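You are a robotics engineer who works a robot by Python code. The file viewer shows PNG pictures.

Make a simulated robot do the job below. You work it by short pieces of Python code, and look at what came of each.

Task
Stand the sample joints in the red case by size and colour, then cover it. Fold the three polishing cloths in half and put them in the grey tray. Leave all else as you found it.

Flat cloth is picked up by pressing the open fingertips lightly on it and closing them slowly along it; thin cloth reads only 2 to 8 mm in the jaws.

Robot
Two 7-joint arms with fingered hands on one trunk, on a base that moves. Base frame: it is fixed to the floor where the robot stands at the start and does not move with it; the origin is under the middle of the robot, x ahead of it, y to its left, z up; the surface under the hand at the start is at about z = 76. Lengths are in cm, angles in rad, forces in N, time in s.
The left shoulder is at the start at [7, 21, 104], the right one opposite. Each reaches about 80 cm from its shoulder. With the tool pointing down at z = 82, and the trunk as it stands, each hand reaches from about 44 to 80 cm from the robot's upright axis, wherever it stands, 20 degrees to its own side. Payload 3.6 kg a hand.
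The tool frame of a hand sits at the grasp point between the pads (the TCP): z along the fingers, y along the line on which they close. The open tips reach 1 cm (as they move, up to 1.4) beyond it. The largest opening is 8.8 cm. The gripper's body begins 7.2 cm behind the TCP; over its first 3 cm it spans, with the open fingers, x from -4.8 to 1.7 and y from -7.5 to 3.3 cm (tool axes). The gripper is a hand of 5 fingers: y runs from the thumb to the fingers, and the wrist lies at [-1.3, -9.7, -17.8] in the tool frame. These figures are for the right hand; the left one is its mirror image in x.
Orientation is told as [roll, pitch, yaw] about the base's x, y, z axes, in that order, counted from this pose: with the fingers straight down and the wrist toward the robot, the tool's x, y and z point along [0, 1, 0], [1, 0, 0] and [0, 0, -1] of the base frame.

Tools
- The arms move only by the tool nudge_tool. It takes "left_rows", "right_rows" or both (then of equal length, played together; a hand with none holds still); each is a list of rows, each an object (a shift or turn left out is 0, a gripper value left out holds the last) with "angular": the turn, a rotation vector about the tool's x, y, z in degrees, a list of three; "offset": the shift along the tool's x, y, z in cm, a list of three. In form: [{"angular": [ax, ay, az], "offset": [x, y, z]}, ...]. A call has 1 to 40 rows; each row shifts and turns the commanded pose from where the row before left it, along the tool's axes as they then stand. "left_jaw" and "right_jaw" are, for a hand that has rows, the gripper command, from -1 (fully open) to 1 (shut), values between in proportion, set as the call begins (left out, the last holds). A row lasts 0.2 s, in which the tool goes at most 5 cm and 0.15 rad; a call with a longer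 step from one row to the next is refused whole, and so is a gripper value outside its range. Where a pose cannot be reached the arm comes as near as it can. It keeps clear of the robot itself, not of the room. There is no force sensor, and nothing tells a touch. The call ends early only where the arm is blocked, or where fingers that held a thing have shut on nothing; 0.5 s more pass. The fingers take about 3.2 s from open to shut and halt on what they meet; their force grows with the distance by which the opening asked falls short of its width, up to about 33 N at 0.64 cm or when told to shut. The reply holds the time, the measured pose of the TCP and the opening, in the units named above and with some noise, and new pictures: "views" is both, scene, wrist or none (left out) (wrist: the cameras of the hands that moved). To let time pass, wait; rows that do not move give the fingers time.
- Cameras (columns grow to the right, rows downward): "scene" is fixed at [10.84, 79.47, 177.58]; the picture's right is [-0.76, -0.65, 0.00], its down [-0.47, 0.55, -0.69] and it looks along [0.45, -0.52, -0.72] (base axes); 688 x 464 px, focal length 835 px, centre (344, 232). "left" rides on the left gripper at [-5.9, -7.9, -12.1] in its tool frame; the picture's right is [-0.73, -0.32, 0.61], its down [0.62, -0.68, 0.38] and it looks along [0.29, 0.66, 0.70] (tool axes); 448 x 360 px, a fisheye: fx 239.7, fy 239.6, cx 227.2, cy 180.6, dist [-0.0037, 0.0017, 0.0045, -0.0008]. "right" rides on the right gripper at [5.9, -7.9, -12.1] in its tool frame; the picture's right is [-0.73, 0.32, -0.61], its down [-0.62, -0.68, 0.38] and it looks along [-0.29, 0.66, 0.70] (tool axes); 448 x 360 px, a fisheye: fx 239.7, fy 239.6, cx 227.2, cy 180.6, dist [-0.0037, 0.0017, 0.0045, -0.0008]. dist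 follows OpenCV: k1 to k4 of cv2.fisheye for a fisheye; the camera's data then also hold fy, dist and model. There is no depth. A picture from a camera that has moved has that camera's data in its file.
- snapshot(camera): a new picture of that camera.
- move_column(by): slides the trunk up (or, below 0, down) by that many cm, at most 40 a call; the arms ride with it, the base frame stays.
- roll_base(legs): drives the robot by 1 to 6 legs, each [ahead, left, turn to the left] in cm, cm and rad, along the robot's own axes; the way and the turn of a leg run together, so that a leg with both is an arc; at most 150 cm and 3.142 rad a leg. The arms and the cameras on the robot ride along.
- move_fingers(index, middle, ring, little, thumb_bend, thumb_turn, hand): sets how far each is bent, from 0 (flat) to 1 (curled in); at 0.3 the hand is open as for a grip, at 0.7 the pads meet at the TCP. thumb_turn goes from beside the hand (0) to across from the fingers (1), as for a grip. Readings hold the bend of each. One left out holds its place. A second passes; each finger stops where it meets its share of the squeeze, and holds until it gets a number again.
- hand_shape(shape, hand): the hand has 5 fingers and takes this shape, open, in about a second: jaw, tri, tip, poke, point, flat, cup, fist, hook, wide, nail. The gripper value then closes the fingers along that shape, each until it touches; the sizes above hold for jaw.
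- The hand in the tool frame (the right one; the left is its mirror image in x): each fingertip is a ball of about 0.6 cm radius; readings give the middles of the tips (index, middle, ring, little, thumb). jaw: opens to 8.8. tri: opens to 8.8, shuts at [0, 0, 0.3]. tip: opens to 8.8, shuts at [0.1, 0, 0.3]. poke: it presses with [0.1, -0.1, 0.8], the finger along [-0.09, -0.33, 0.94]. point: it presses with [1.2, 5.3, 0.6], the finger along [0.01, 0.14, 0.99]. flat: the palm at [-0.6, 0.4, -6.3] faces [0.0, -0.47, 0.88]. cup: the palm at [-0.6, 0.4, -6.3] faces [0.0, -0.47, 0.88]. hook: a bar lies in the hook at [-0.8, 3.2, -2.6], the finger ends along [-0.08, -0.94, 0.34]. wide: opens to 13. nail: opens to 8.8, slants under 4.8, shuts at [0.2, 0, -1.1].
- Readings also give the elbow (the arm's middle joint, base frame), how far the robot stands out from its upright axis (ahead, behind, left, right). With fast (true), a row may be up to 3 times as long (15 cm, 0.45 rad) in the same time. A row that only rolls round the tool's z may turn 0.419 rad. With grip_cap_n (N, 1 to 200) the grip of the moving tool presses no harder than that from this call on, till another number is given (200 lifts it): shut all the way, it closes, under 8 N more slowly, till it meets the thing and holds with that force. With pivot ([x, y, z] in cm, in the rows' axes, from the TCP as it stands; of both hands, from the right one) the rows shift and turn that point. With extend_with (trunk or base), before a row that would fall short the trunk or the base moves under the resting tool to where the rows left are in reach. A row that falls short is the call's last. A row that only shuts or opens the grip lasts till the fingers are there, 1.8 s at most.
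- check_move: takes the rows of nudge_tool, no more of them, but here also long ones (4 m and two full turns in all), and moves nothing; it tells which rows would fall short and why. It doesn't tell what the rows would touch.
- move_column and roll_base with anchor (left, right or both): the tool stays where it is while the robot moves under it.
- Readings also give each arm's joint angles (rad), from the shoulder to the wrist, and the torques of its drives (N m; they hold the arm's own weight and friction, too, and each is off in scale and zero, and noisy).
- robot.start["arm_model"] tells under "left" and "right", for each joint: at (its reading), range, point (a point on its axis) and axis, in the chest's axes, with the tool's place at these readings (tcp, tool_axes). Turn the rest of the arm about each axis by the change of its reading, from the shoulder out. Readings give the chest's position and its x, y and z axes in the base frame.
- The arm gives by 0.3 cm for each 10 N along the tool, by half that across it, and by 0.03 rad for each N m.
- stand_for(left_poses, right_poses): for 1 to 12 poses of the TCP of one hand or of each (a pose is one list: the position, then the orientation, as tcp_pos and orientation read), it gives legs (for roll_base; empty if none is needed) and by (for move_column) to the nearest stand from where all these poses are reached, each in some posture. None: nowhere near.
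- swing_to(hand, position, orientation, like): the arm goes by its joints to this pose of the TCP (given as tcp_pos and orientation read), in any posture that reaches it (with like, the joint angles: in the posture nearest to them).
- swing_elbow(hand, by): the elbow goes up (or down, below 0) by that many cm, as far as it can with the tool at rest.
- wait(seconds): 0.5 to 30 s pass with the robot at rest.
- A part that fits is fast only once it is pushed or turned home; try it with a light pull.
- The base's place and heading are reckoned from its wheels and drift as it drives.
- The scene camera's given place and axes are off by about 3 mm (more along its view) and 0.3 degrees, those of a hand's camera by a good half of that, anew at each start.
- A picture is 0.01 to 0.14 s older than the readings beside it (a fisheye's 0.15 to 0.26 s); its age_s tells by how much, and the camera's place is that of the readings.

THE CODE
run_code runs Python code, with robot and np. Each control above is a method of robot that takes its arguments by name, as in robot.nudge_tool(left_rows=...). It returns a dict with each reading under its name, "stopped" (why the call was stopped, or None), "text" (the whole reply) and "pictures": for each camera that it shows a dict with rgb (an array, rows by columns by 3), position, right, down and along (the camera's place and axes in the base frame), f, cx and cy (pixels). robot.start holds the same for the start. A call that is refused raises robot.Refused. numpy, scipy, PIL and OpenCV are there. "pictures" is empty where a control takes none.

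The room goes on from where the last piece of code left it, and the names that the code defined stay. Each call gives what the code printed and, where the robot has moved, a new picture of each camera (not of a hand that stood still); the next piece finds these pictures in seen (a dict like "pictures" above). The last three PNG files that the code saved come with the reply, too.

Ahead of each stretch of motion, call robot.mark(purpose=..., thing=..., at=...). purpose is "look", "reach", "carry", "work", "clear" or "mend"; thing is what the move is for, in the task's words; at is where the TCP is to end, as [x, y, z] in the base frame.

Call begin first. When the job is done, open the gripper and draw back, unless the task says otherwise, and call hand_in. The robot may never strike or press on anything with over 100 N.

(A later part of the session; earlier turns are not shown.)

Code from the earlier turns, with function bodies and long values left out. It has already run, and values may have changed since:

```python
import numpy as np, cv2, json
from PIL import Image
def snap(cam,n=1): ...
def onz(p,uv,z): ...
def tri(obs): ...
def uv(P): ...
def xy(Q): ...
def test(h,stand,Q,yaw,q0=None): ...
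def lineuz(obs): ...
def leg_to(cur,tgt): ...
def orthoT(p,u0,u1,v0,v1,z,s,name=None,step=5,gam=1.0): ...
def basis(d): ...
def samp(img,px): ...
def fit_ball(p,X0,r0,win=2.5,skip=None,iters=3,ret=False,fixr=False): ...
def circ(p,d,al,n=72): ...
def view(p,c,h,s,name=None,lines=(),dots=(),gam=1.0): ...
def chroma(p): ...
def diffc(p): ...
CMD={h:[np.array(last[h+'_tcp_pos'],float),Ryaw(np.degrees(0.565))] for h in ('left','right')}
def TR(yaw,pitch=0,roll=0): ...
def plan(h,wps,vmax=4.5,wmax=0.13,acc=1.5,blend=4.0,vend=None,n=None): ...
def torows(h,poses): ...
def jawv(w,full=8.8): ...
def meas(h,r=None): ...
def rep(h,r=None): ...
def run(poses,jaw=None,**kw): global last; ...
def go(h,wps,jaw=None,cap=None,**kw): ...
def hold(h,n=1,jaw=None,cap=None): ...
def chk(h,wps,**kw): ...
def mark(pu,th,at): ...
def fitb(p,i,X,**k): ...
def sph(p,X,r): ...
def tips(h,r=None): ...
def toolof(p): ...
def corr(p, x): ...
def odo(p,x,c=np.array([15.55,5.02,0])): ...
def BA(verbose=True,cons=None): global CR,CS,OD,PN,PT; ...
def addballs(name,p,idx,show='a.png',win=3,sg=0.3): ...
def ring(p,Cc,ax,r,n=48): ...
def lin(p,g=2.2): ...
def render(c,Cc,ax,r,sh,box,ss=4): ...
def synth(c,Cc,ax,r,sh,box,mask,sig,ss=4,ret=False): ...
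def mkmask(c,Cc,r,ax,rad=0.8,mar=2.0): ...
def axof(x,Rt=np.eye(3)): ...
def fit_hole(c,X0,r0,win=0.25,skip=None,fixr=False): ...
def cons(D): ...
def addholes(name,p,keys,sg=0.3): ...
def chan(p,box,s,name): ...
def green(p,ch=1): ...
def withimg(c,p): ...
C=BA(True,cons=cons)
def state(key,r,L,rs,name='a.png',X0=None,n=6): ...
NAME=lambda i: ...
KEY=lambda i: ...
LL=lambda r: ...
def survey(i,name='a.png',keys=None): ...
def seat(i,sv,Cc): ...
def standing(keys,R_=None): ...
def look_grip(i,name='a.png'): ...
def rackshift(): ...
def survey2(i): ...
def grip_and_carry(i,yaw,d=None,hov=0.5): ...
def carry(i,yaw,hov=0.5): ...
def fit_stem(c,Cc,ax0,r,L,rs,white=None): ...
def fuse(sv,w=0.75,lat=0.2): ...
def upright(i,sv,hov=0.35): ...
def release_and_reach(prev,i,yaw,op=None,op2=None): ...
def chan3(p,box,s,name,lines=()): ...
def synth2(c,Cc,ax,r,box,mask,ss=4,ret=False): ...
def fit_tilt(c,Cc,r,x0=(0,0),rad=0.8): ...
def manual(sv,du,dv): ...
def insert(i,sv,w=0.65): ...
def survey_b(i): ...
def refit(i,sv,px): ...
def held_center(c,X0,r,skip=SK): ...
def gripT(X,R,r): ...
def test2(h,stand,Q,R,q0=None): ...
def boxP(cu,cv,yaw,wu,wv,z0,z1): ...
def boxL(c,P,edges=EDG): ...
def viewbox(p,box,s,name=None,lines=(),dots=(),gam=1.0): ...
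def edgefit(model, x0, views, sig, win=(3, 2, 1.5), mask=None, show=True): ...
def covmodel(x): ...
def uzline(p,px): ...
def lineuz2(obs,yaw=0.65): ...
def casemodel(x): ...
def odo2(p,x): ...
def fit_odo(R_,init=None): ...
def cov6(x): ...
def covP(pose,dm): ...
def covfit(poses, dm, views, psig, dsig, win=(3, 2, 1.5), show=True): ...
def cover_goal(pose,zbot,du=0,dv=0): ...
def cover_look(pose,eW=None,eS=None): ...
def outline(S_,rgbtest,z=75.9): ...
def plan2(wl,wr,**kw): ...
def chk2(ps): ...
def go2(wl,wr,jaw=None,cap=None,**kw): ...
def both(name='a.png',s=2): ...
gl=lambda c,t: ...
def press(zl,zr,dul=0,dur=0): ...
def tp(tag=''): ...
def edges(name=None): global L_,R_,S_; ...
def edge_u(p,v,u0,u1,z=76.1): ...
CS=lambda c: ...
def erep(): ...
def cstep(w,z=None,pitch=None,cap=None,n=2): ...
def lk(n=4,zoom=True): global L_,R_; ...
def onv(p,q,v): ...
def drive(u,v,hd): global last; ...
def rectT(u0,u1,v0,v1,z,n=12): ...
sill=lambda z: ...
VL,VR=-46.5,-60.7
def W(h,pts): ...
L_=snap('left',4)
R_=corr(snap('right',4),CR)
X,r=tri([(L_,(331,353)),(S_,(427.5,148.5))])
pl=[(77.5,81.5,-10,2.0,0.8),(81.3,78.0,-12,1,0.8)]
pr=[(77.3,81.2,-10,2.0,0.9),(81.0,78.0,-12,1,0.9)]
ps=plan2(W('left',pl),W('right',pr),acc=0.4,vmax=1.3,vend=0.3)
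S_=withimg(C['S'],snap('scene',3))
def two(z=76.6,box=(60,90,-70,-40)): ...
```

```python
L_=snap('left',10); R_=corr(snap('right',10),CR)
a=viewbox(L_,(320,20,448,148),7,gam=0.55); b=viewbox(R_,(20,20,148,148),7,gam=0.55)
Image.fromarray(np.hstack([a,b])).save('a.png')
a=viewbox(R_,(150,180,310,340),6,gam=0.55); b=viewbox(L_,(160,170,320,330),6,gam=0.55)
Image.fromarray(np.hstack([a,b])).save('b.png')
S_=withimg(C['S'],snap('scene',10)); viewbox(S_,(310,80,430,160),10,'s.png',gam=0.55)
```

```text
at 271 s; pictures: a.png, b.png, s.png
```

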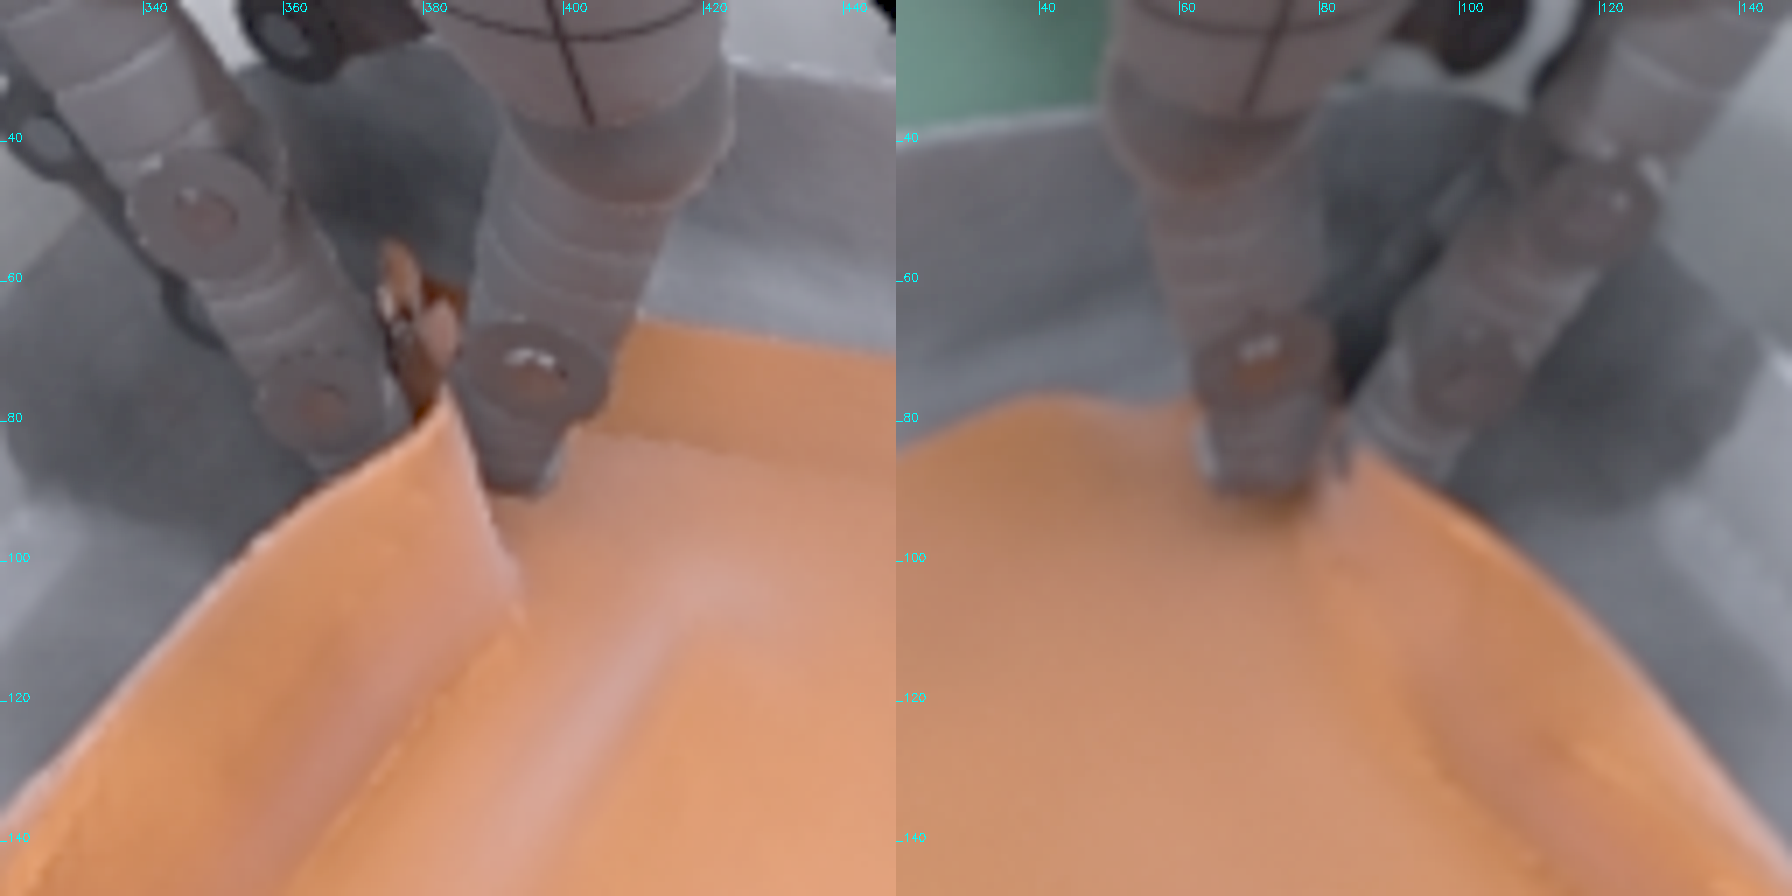

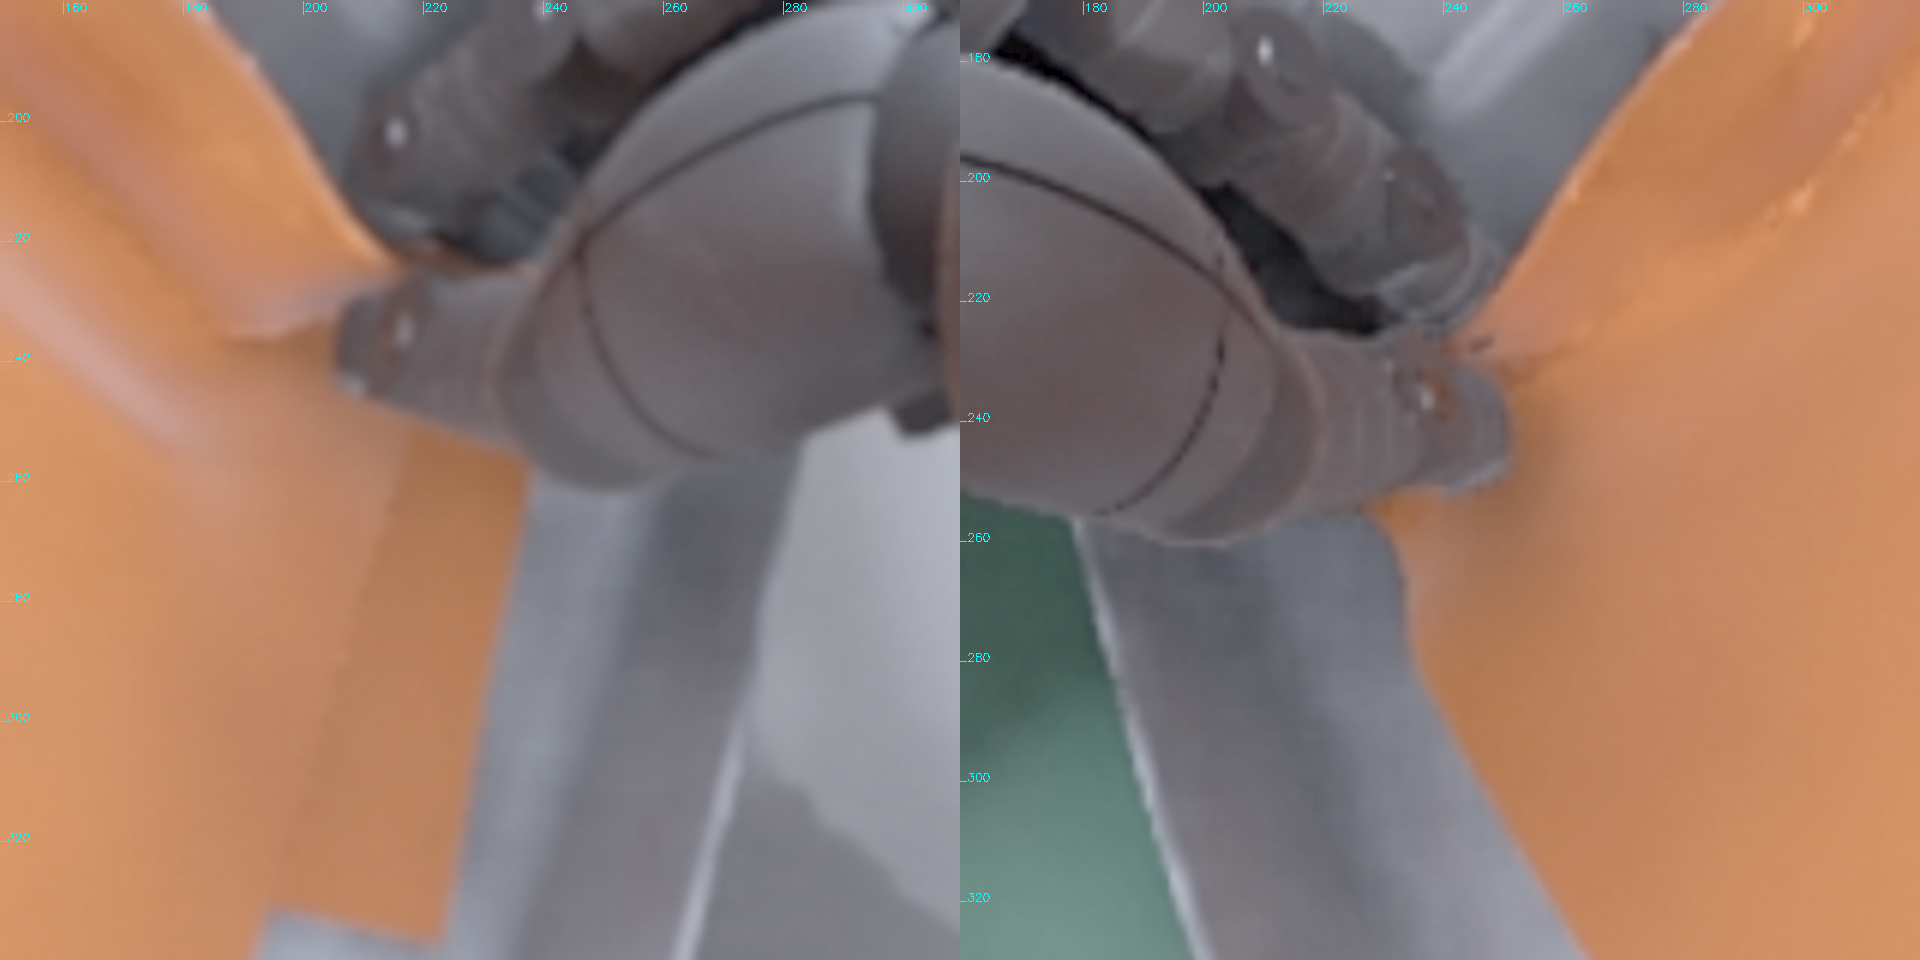

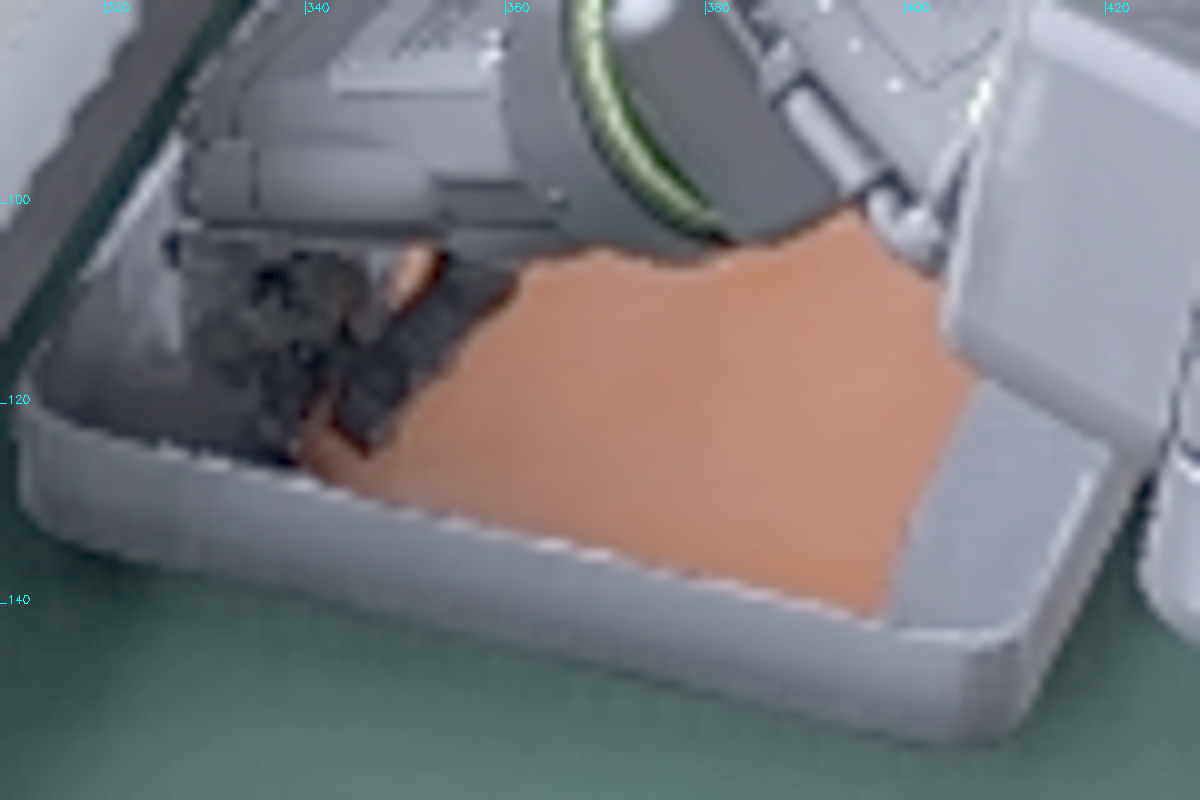

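```python
mark('clear','orange polishing cloth',xy([80.3,VR+0.9,80.4]))
pl=[(80.6,80.4,-14,1,0.8)]; pr=[(80.4,80.6,-14,1,0.9)]
ps=plan2(W('left',pl),W('right',pr),acc=0.5,vmax=1.0,vend=0.4)
ps={h:[tuple(CMD[h])]*3+ps[h] for h in ps}
run(ps,jawv(2.6)); tp('released'); lk(n=3,zoom=True); two()
```

```text
left t 273.5 stop None uv [ 80.57 -45.54  80.48] err [-0.03  0.16  0.08] rot err [0.06 0.32 0.05] w 2.55 chest z 103.86
   tips [[-0.69, 1.92, 0.32], [0.67, 1.94, 0.37], [2.07, -0.63, -4.71], [3.1, -0.75, -5.15], [0.03, -1.97, 0.33]] q [1.712, 0.141, -2.058, 1.363, -2.334, 0.841, -1.593] tau [16.12, 0.23, 4.92, -1.88, -0.37, 0.04, 0.01]
right t 273.5 stop None uv [ 80.31 -59.68  80.64] err [-0.09  0.12  0.04] rot err [-0.1   0.17  0.02] w 2.69 chest z 103.86
   tips [[0.71, 1.93, 0.24], [-0.74, 1.89, 0.25], [-2.05, -0.57, -4.71], [-3.12, -0.53, -5.31], [0.0, -1.99, 0.2]] q [1.503, 0.806, -1.728, 1.648, -2.417, 0.773, -2.053] tau [10.91, 0.33, 7.03, -0.3, -0.35, -0.28, 0.06]
left w 2.55 bend [0.58, 0.58, 0.95, 0.96, 0.59, 1.0] | idx [ 82.36 -46.56  80.62] mid [ 82.63 -45.22  80.58] th [ 78.77 -45.2   79.69] | tool z [0.32 0.37 0.33] y [ 1.92  1.94 -1.97]
right w 2.69 bend [0.59, 0.58, 0.95, 0.97, 0.58, 1.0] | idx [ 82.09 -58.64  80.87] mid [ 82.31 -60.08  80.85] th [ 78.46 -60.01  79.97] | tool z [0.24 0.25 0.2 ] y [ 1.93  1.89 -1.99]
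at 274 s; pictures: scene, right, left, a.png, b.png, c.png
```

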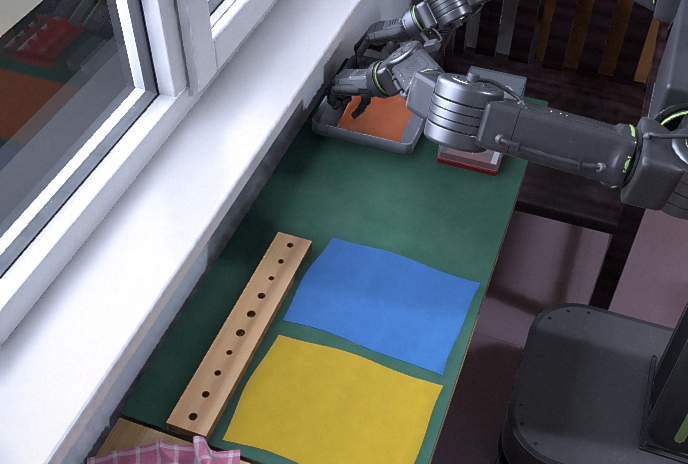

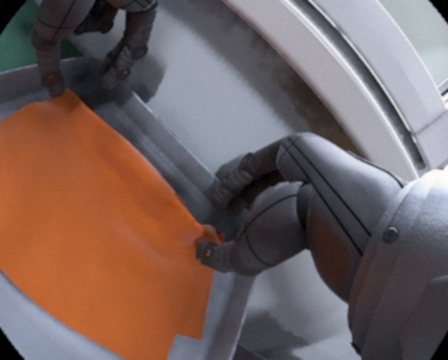

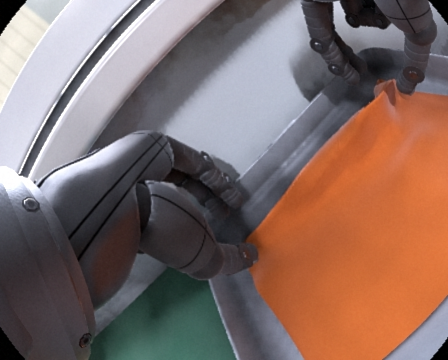

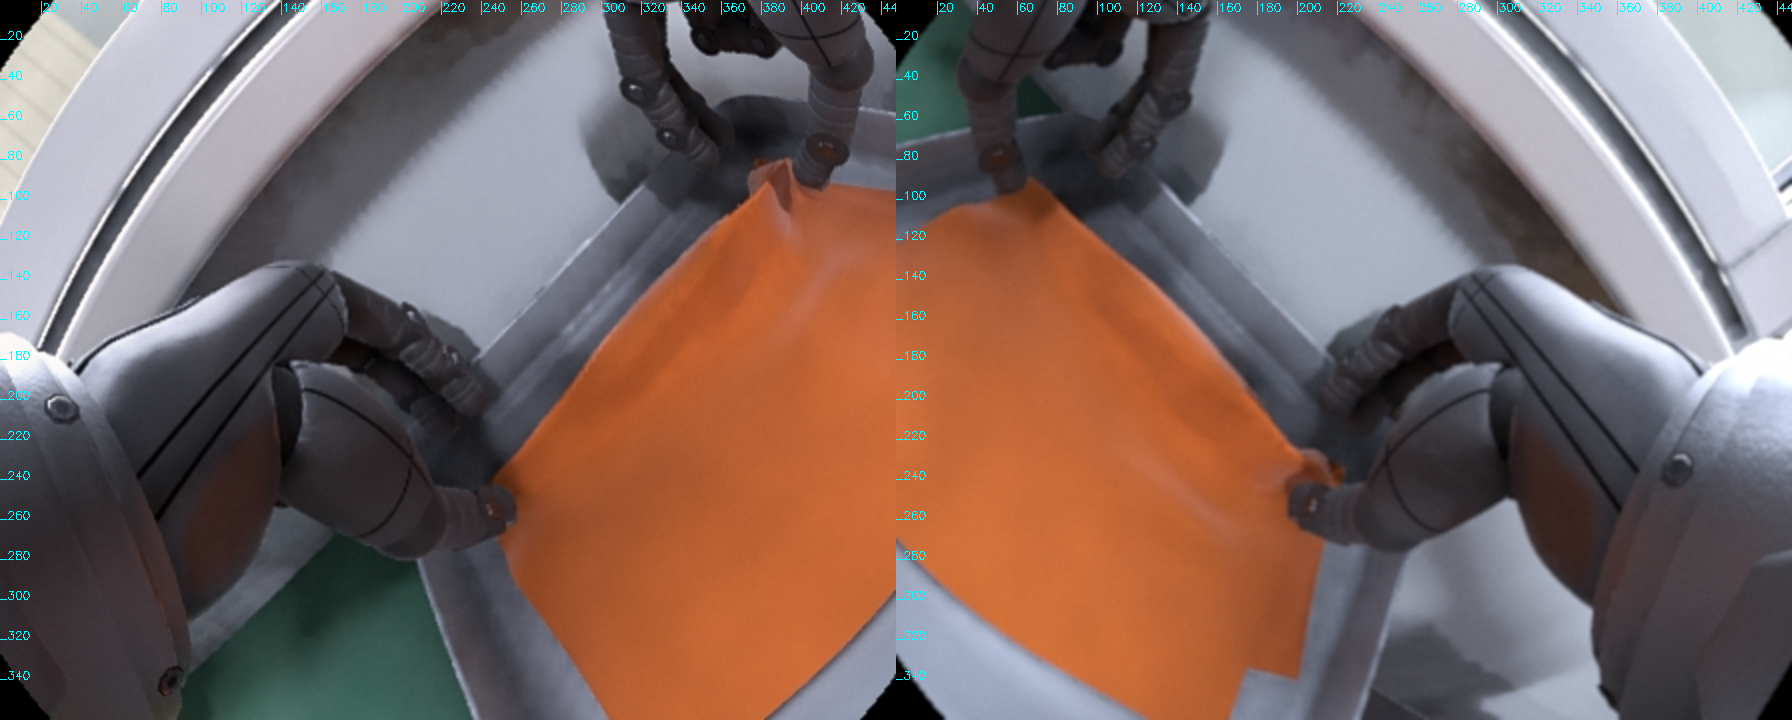

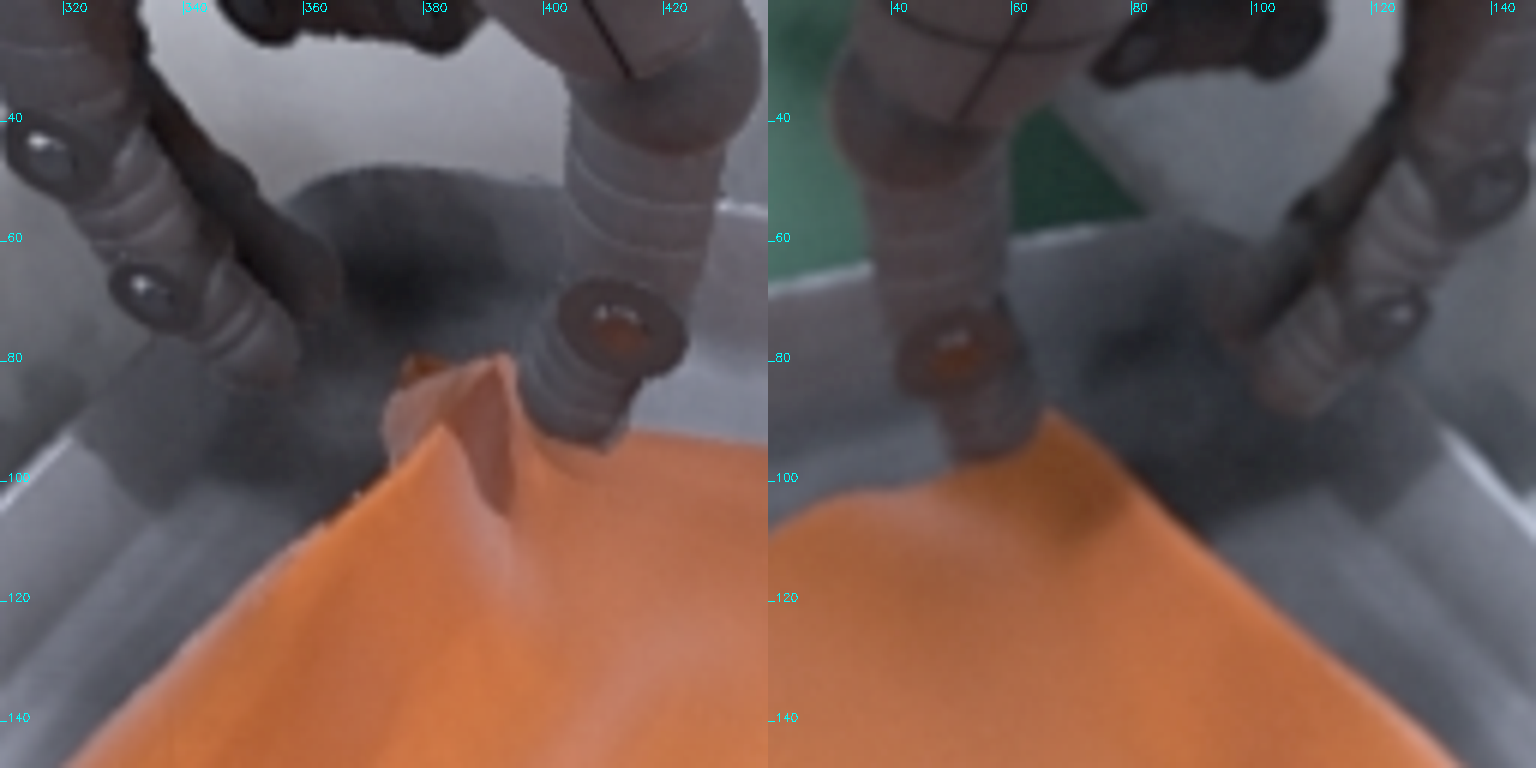

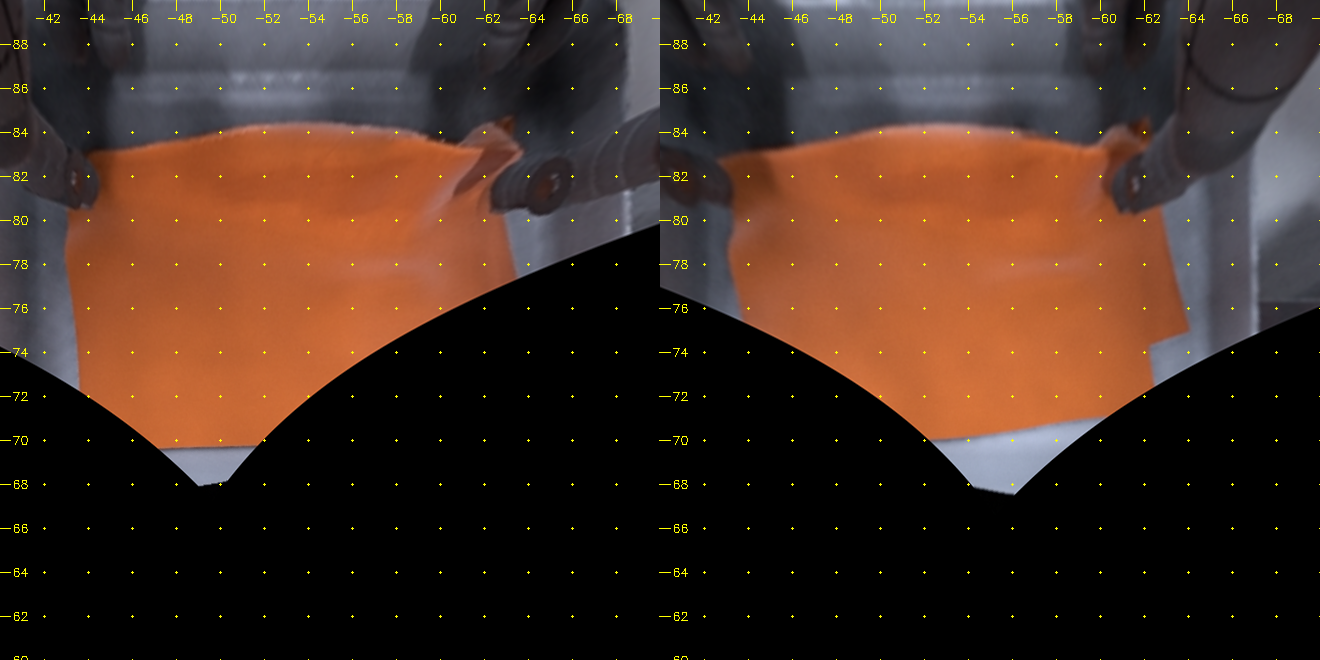

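```python
L_=snap('left',16); R_=corr(snap('right',16),CR)
a=viewbox(L_,(350,60,430,140),11,gam=0.7); b=viewbox(R_,(170,200,250,280),11,gam=0.6)
Image.fromarray(np.hstack([a,b])).save('a.png')
for nm,ql,qr in [('peak1',(383,91),(203,227)),('peak2',(392,79),(215,230)),('tab',(379,80),(223,235))]:
    X,r=tri([(L_,ql),(R_,qr)]); print(nm,uv(X),r)
S_=withimg(C['S'],snap('scene',10)); viewbox(S_,(310,60,450,160),9,'s.png',gam=0.6)
```

```text
peak1 [ 80.16 -59.17  79.62] [array([-0.5, -0.5]), array([-0.5,  0.5])]
peak2 [ 79.24 -59.49  80.8 ] [array([-2.2, -2.4]), array([-2.6,  2.2])]
tab [ 82.43 -61.31  78.41] [array([0.3, 0.2]), array([ 0.3, -0.3])]
at 274 s; pictures: a.png, s.png
```

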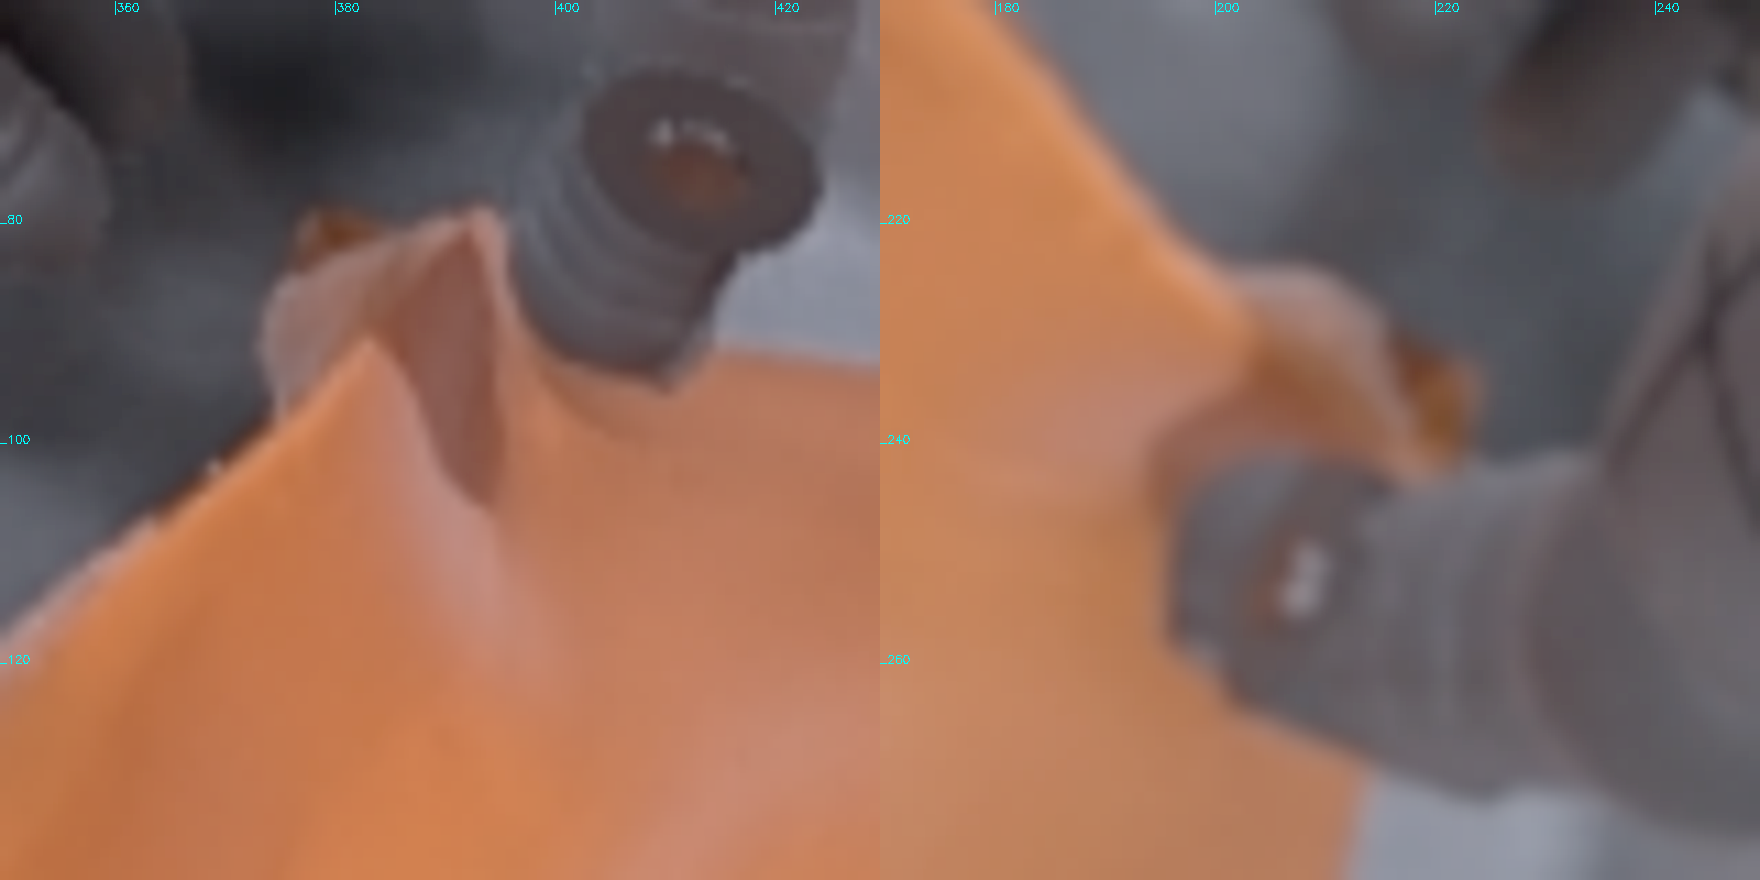

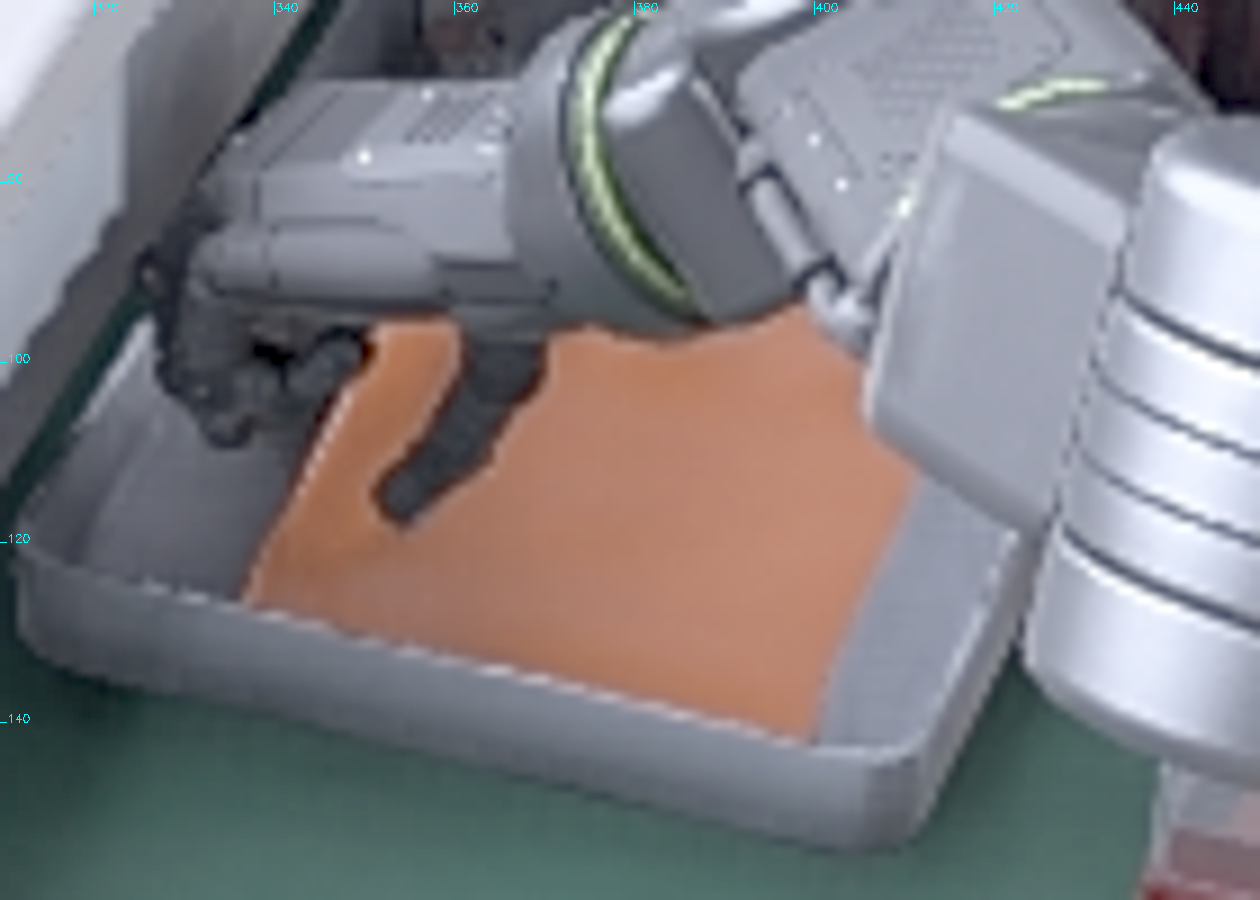

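```python
mark('mend','orange polishing cloth',xy([74.6,-60.1,77.5]))
wl=[(xy([76.5,-45.3,80.5]),TR(-10,-8),2.0),(xy([73.1,-45.15,80.0]),TR(-10,0),1.5),(xy([73.1,-45.15,78.5]),None)]
wr=[(xy([77.0,-60.0,80.7]),TR(10,-8),2.0),(xy([74.6,-60.2,80.2]),TR(10,0),1.5),(xy([74.6,-60.2,78.5]),None)]
ps=plan2(wl,wr,acc=0.8,vmax=2.5,vend=0.5); chk2(ps)
run(ps,jawv(4.5)); tp('hover'); lk(n=3,zoom=True); two(76.5)
```

```text
every row is in reach
left fingertips at the last pose, as now bent (base frame): [[86.1, -17.7, 78.3], [85.8, -16.3, 78.2], [83.1, -15.3, 83.2], [82.8, -14.4, 83.8], [82.1, -17.6, 78.3]]
right fingertips at the last pose, as now bent (base frame): [[91.9, -29.4, 78.2], [92.6, -30.6, 78.2], [91.1, -33.1, 83.2], [91.6, -34.0, 83.8], [88.9, -32.0, 78.3]]
left t 275.5 stop None uv [ 73.03 -44.98  78.57] err [-0.07  0.17  0.07] rot err [ 0.19 -0.08  0.08] w 4.27 chest z 103.78
   tips [[-0.64, 2.85, 0.33], [0.81, 2.84, 0.41], [2.07, -0.63, -4.71], [3.1, -0.75, -5.15], [0.01, -2.96, 0.36]] q [1.752, 0.19, -2.042, 1.552, -2.089, 0.955, -1.672] tau [14.35, 1.01, 4.75, -1.43, -0.46, -0.06, 0.09]
right t 275.5 stop None uv [ 74.51 -60.11  78.53] err [-0.09  0.09  0.03] rot err [ 0.04 -0.31 -0.21] w 4.3 chest z 103.78
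   tips [[0.68, 2.92, 0.37], [-0.75, 2.8, 0.23], [-2.05, -0.57, -4.71], [-3.12, -0.53, -5.31], [0.04, -2.79, 0.15]] q [1.571, 0.841, -1.801, 1.751, -2.166, 0.913, -2.149] tau [9.74, -0.68, 6.77, -0.36, -0.32, -0.42, 0.0]
left w 4.27 bend [0.5, 0.49, 0.95, 0.96, 0.51, 1.0] | idx [ 75.73 -46.1   78.24] mid [ 75.97 -44.67  78.17] th [ 70.12 -44.46  78.2 ] | tool z [0.33 0.41 0.36] y [ 2.85  2.84 -2.96]
right w 4.3 bend [0.5, 0.5, 0.95, 0.97, 0.52, 1.0] | idx [ 77.27 -58.94  78.17] mid [ 77.39 -60.37  78.32] th [ 71.75 -60.54  78.37] | tool z [0.37 0.23 0.15] y [ 2.92  2.8  -2.79]
at 276 s; pictures: scene, right, left, a.png, b.png, c.png
```

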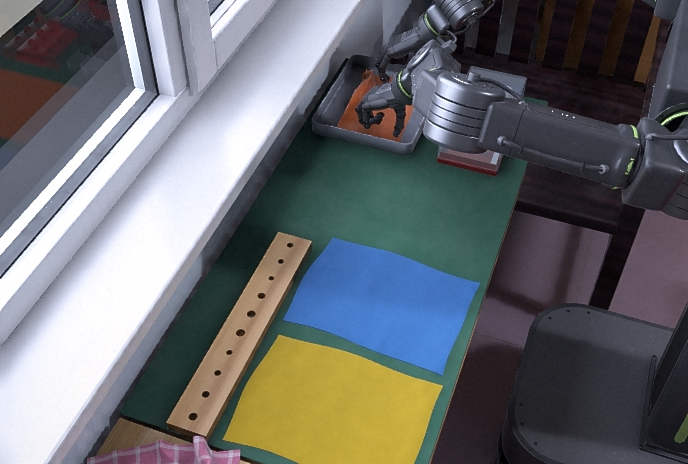

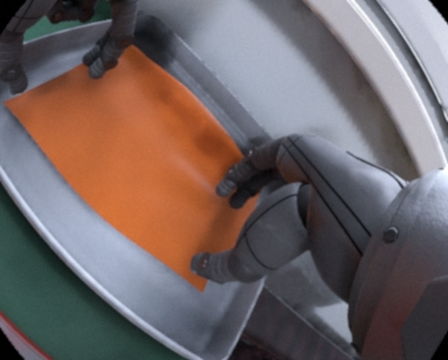

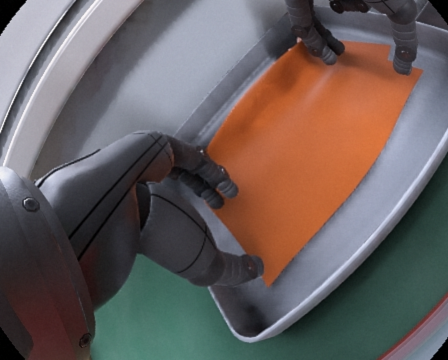

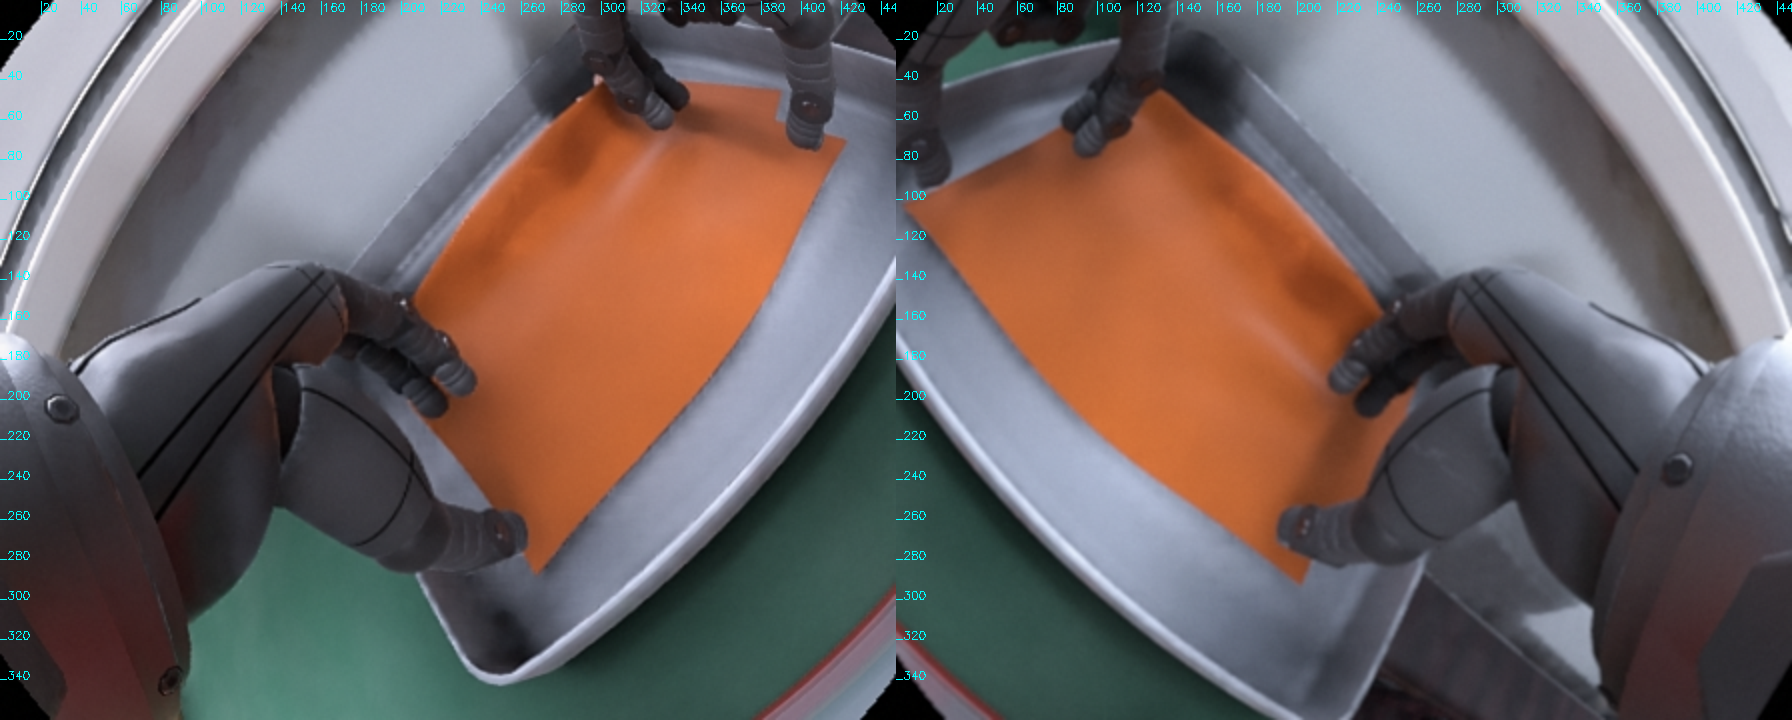

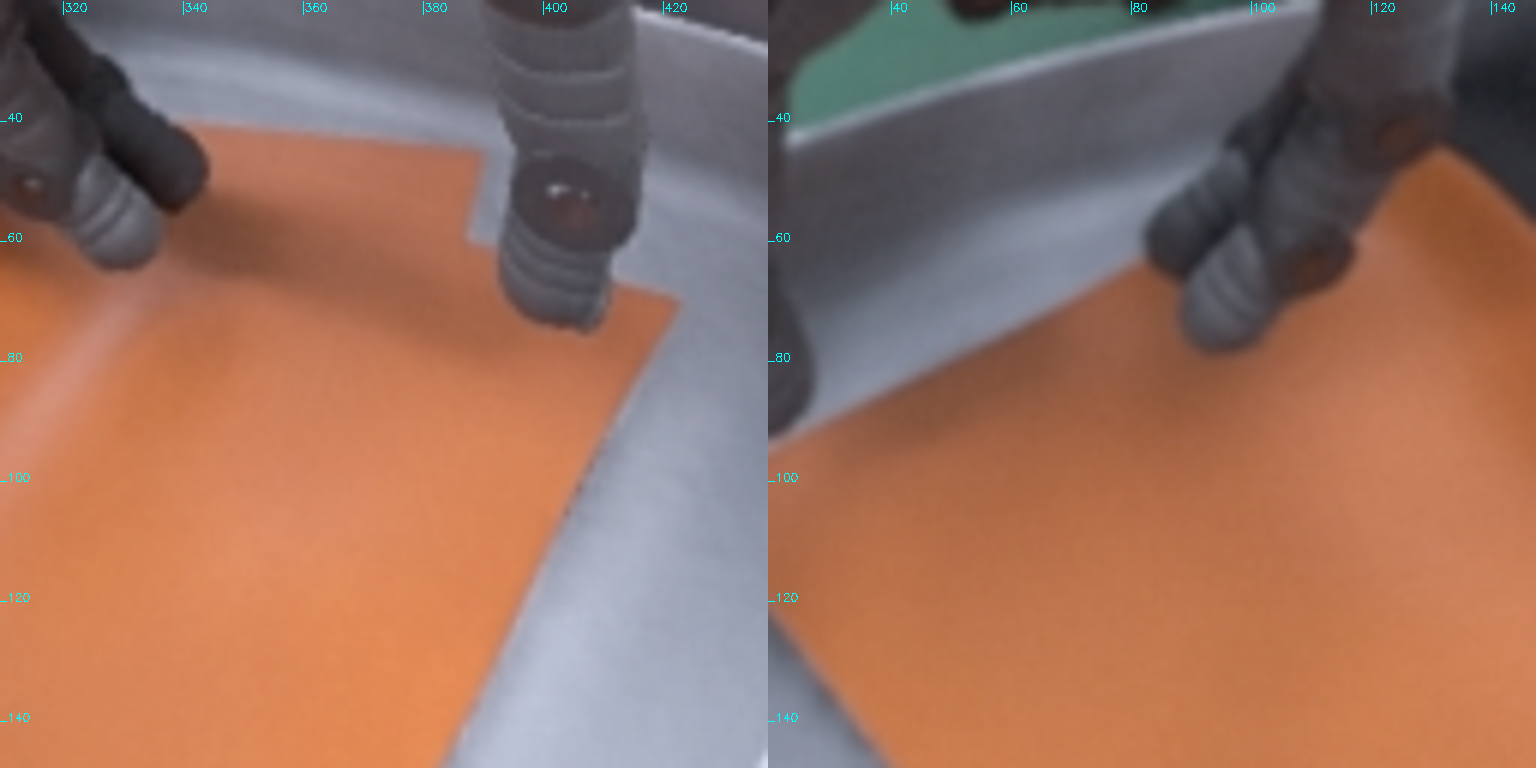

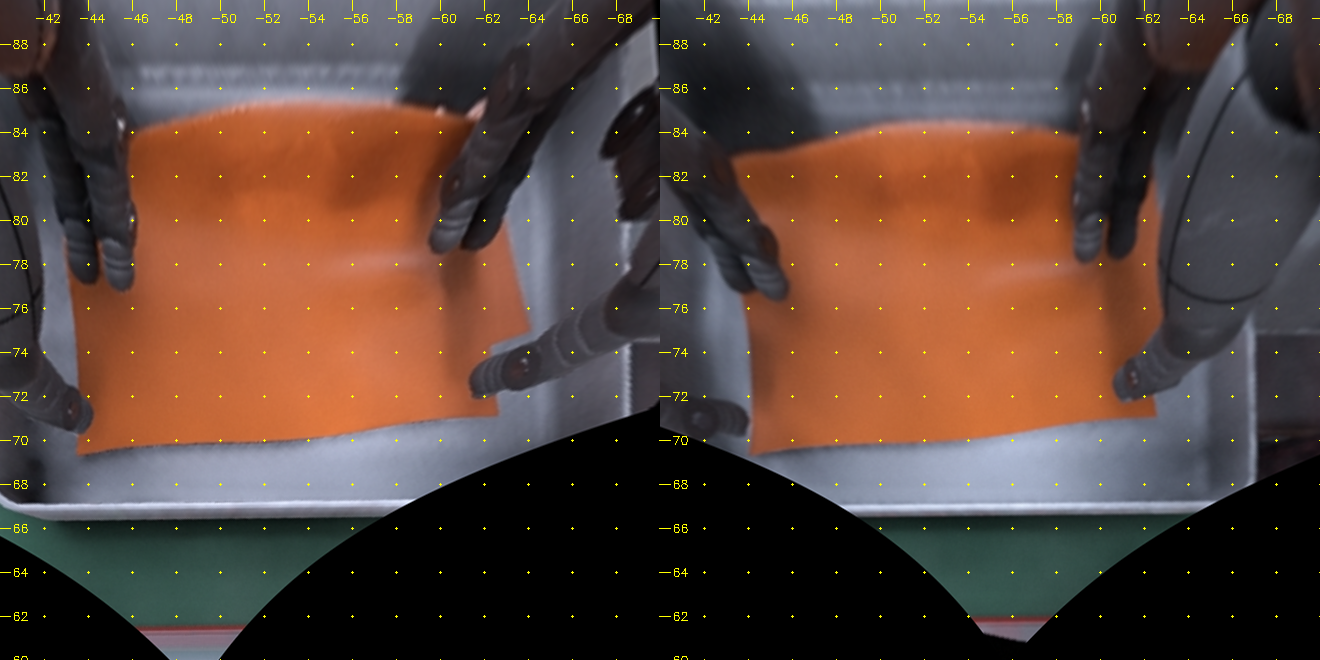

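```python
go2([(xy([73.1,-45.45,77.25]),TR(-10,-1.5))],[(xy([74.7,-60.3,77.25]),TR(10,-1.5))],acc=0.6,vend=0.25); tp('press tray')
```

```text
left t 276.9 stop None uv [ 73.04 -45.24  77.53] err [-0.06  0.21  0.28] rot err [-0.14  0.16  0.2 ] w 4.38 chest z 103.8
   tips [[-0.64, 2.85, 0.33], [0.74, 2.89, 0.35], [2.07, -0.63, -4.71], [3.1, -0.75, -5.15], [0.01, -2.96, 0.36]] q [1.726, 0.182, -2.053, 1.546, -2.149, 0.942, -1.628] tau [11.42, -0.33, 3.49, -1.06, 0.16, -0.11, -0.03]
right t 276.9 stop None uv [ 74.64 -60.16  77.51] err [-0.06  0.14  0.26] rot err [ 0.01  0.22 -0.09] w 4.48 chest z 103.8
   tips [[0.68, 2.92, 0.37], [-0.75, 2.8, 0.23], [-2.05, -0.57, -4.71], [-3.12, -0.53, -5.31], [-0.14, -2.88, 0.21]] q [1.541, 0.841, -1.803, 1.74, -2.208, 0.88, -2.129] tau [8.21, -1.64, 4.19, -0.8, 0.01, -0.1, -0.07]
left w 4.38 bend [0.5, 0.49, 0.95, 0.96, 0.5, 1.0] | idx [ 75.75 -46.36  77.27] mid [ 76.02 -45.    77.25] th [ 70.14 -44.73  77.1 ] | tool z [0.33 0.35 0.36] y [ 2.85  2.89 -2.96]
right w 4.48 bend [0.5, 0.5, 0.95, 0.97, 0.5, 1.0] | idx [ 77.4  -58.98  77.21] mid [ 77.53 -60.41  77.34] th [ 71.83 -60.79  77.23] | tool z [0.37 0.23 0.21] y [ 2.92  2.8  -2.88]
at 277 s; pictures: scene, right, left
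```

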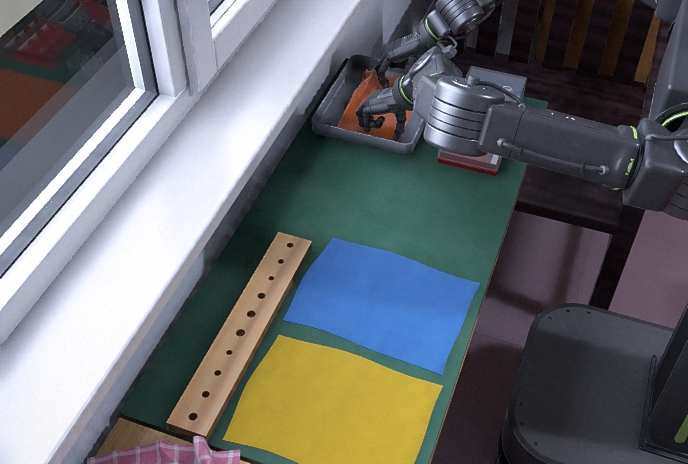

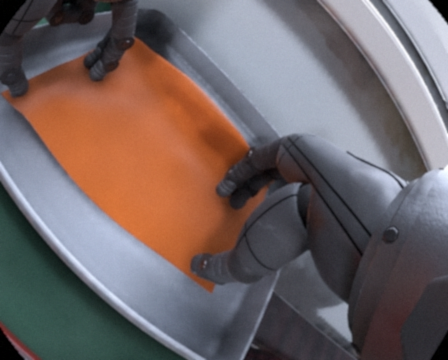

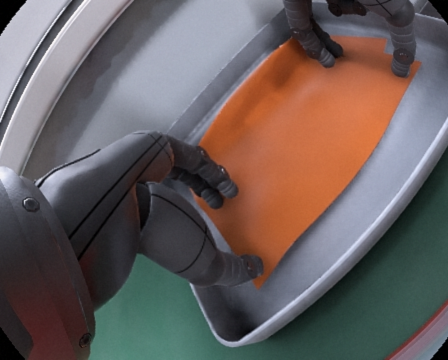

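```python
cstep(0,77.32,pitch=-0.7,cap=6,n=8); lk(n=3)
```

```text
left t 281.1 stop None uv [ 73.02 -45.33  77.61] err [-0.08  0.12  0.29] rot err [-0.24 -0.26 -0.03] w 0.0 chest z 103.78
   tips [[-0.82, 0.46, 0.38], [0.72, 0.38, 0.39], [2.04, -0.41, -5.5], [3.17, -0.52, -6.04], [0.03, -0.71, 0.44]] q [1.728, 0.182, -2.049, 1.541, -2.131, 0.939, -1.642] tau [11.57, 1.5, 2.98, -1.0, 0.1, 0.3, -0.08]
right t 281.1 stop None uv [ 74.65 -60.11  77.65] err [-0.05  0.19  0.33] rot err [ 0.34 -0.25  0.03] w 0.0 chest z 103.78
   tips [[0.68, 0.15, 0.33], [-0.82, 0.26, 0.37], [-2.2, -0.43, -5.46], [-3.17, -0.45, -5.91], [-0.08, -1.08, 0.47]] q [1.545, 0.84, -1.803, 1.738, -2.199, 0.883, -2.135] tau [7.93, 0.25, 3.7, -0.59, -0.13, 0.34, -0.04]
left w 0.0 bend [0.68, 0.7, 1.0, 1.0, 0.7, 1.0] | idx [ 73.34 -46.22  77.24] mid [ 73.53 -44.69  77.22] th [ 72.33 -45.18  77.16] | tool z [0.38 0.39 0.44] y [ 0.46  0.38 -0.71]
right w 0.0 bend [0.7, 0.71, 1.0, 1.0, 0.7, 1.0] | idx [ 74.69 -59.41  77.32] mid [ 75.06 -60.87  77.28] th [ 73.61 -60.37  77.16] | tool z [0.33 0.37 0.47] y [ 0.15  0.26 -1.08]
at 281 s; pictures: scene, right, left, a.png, b.png
```

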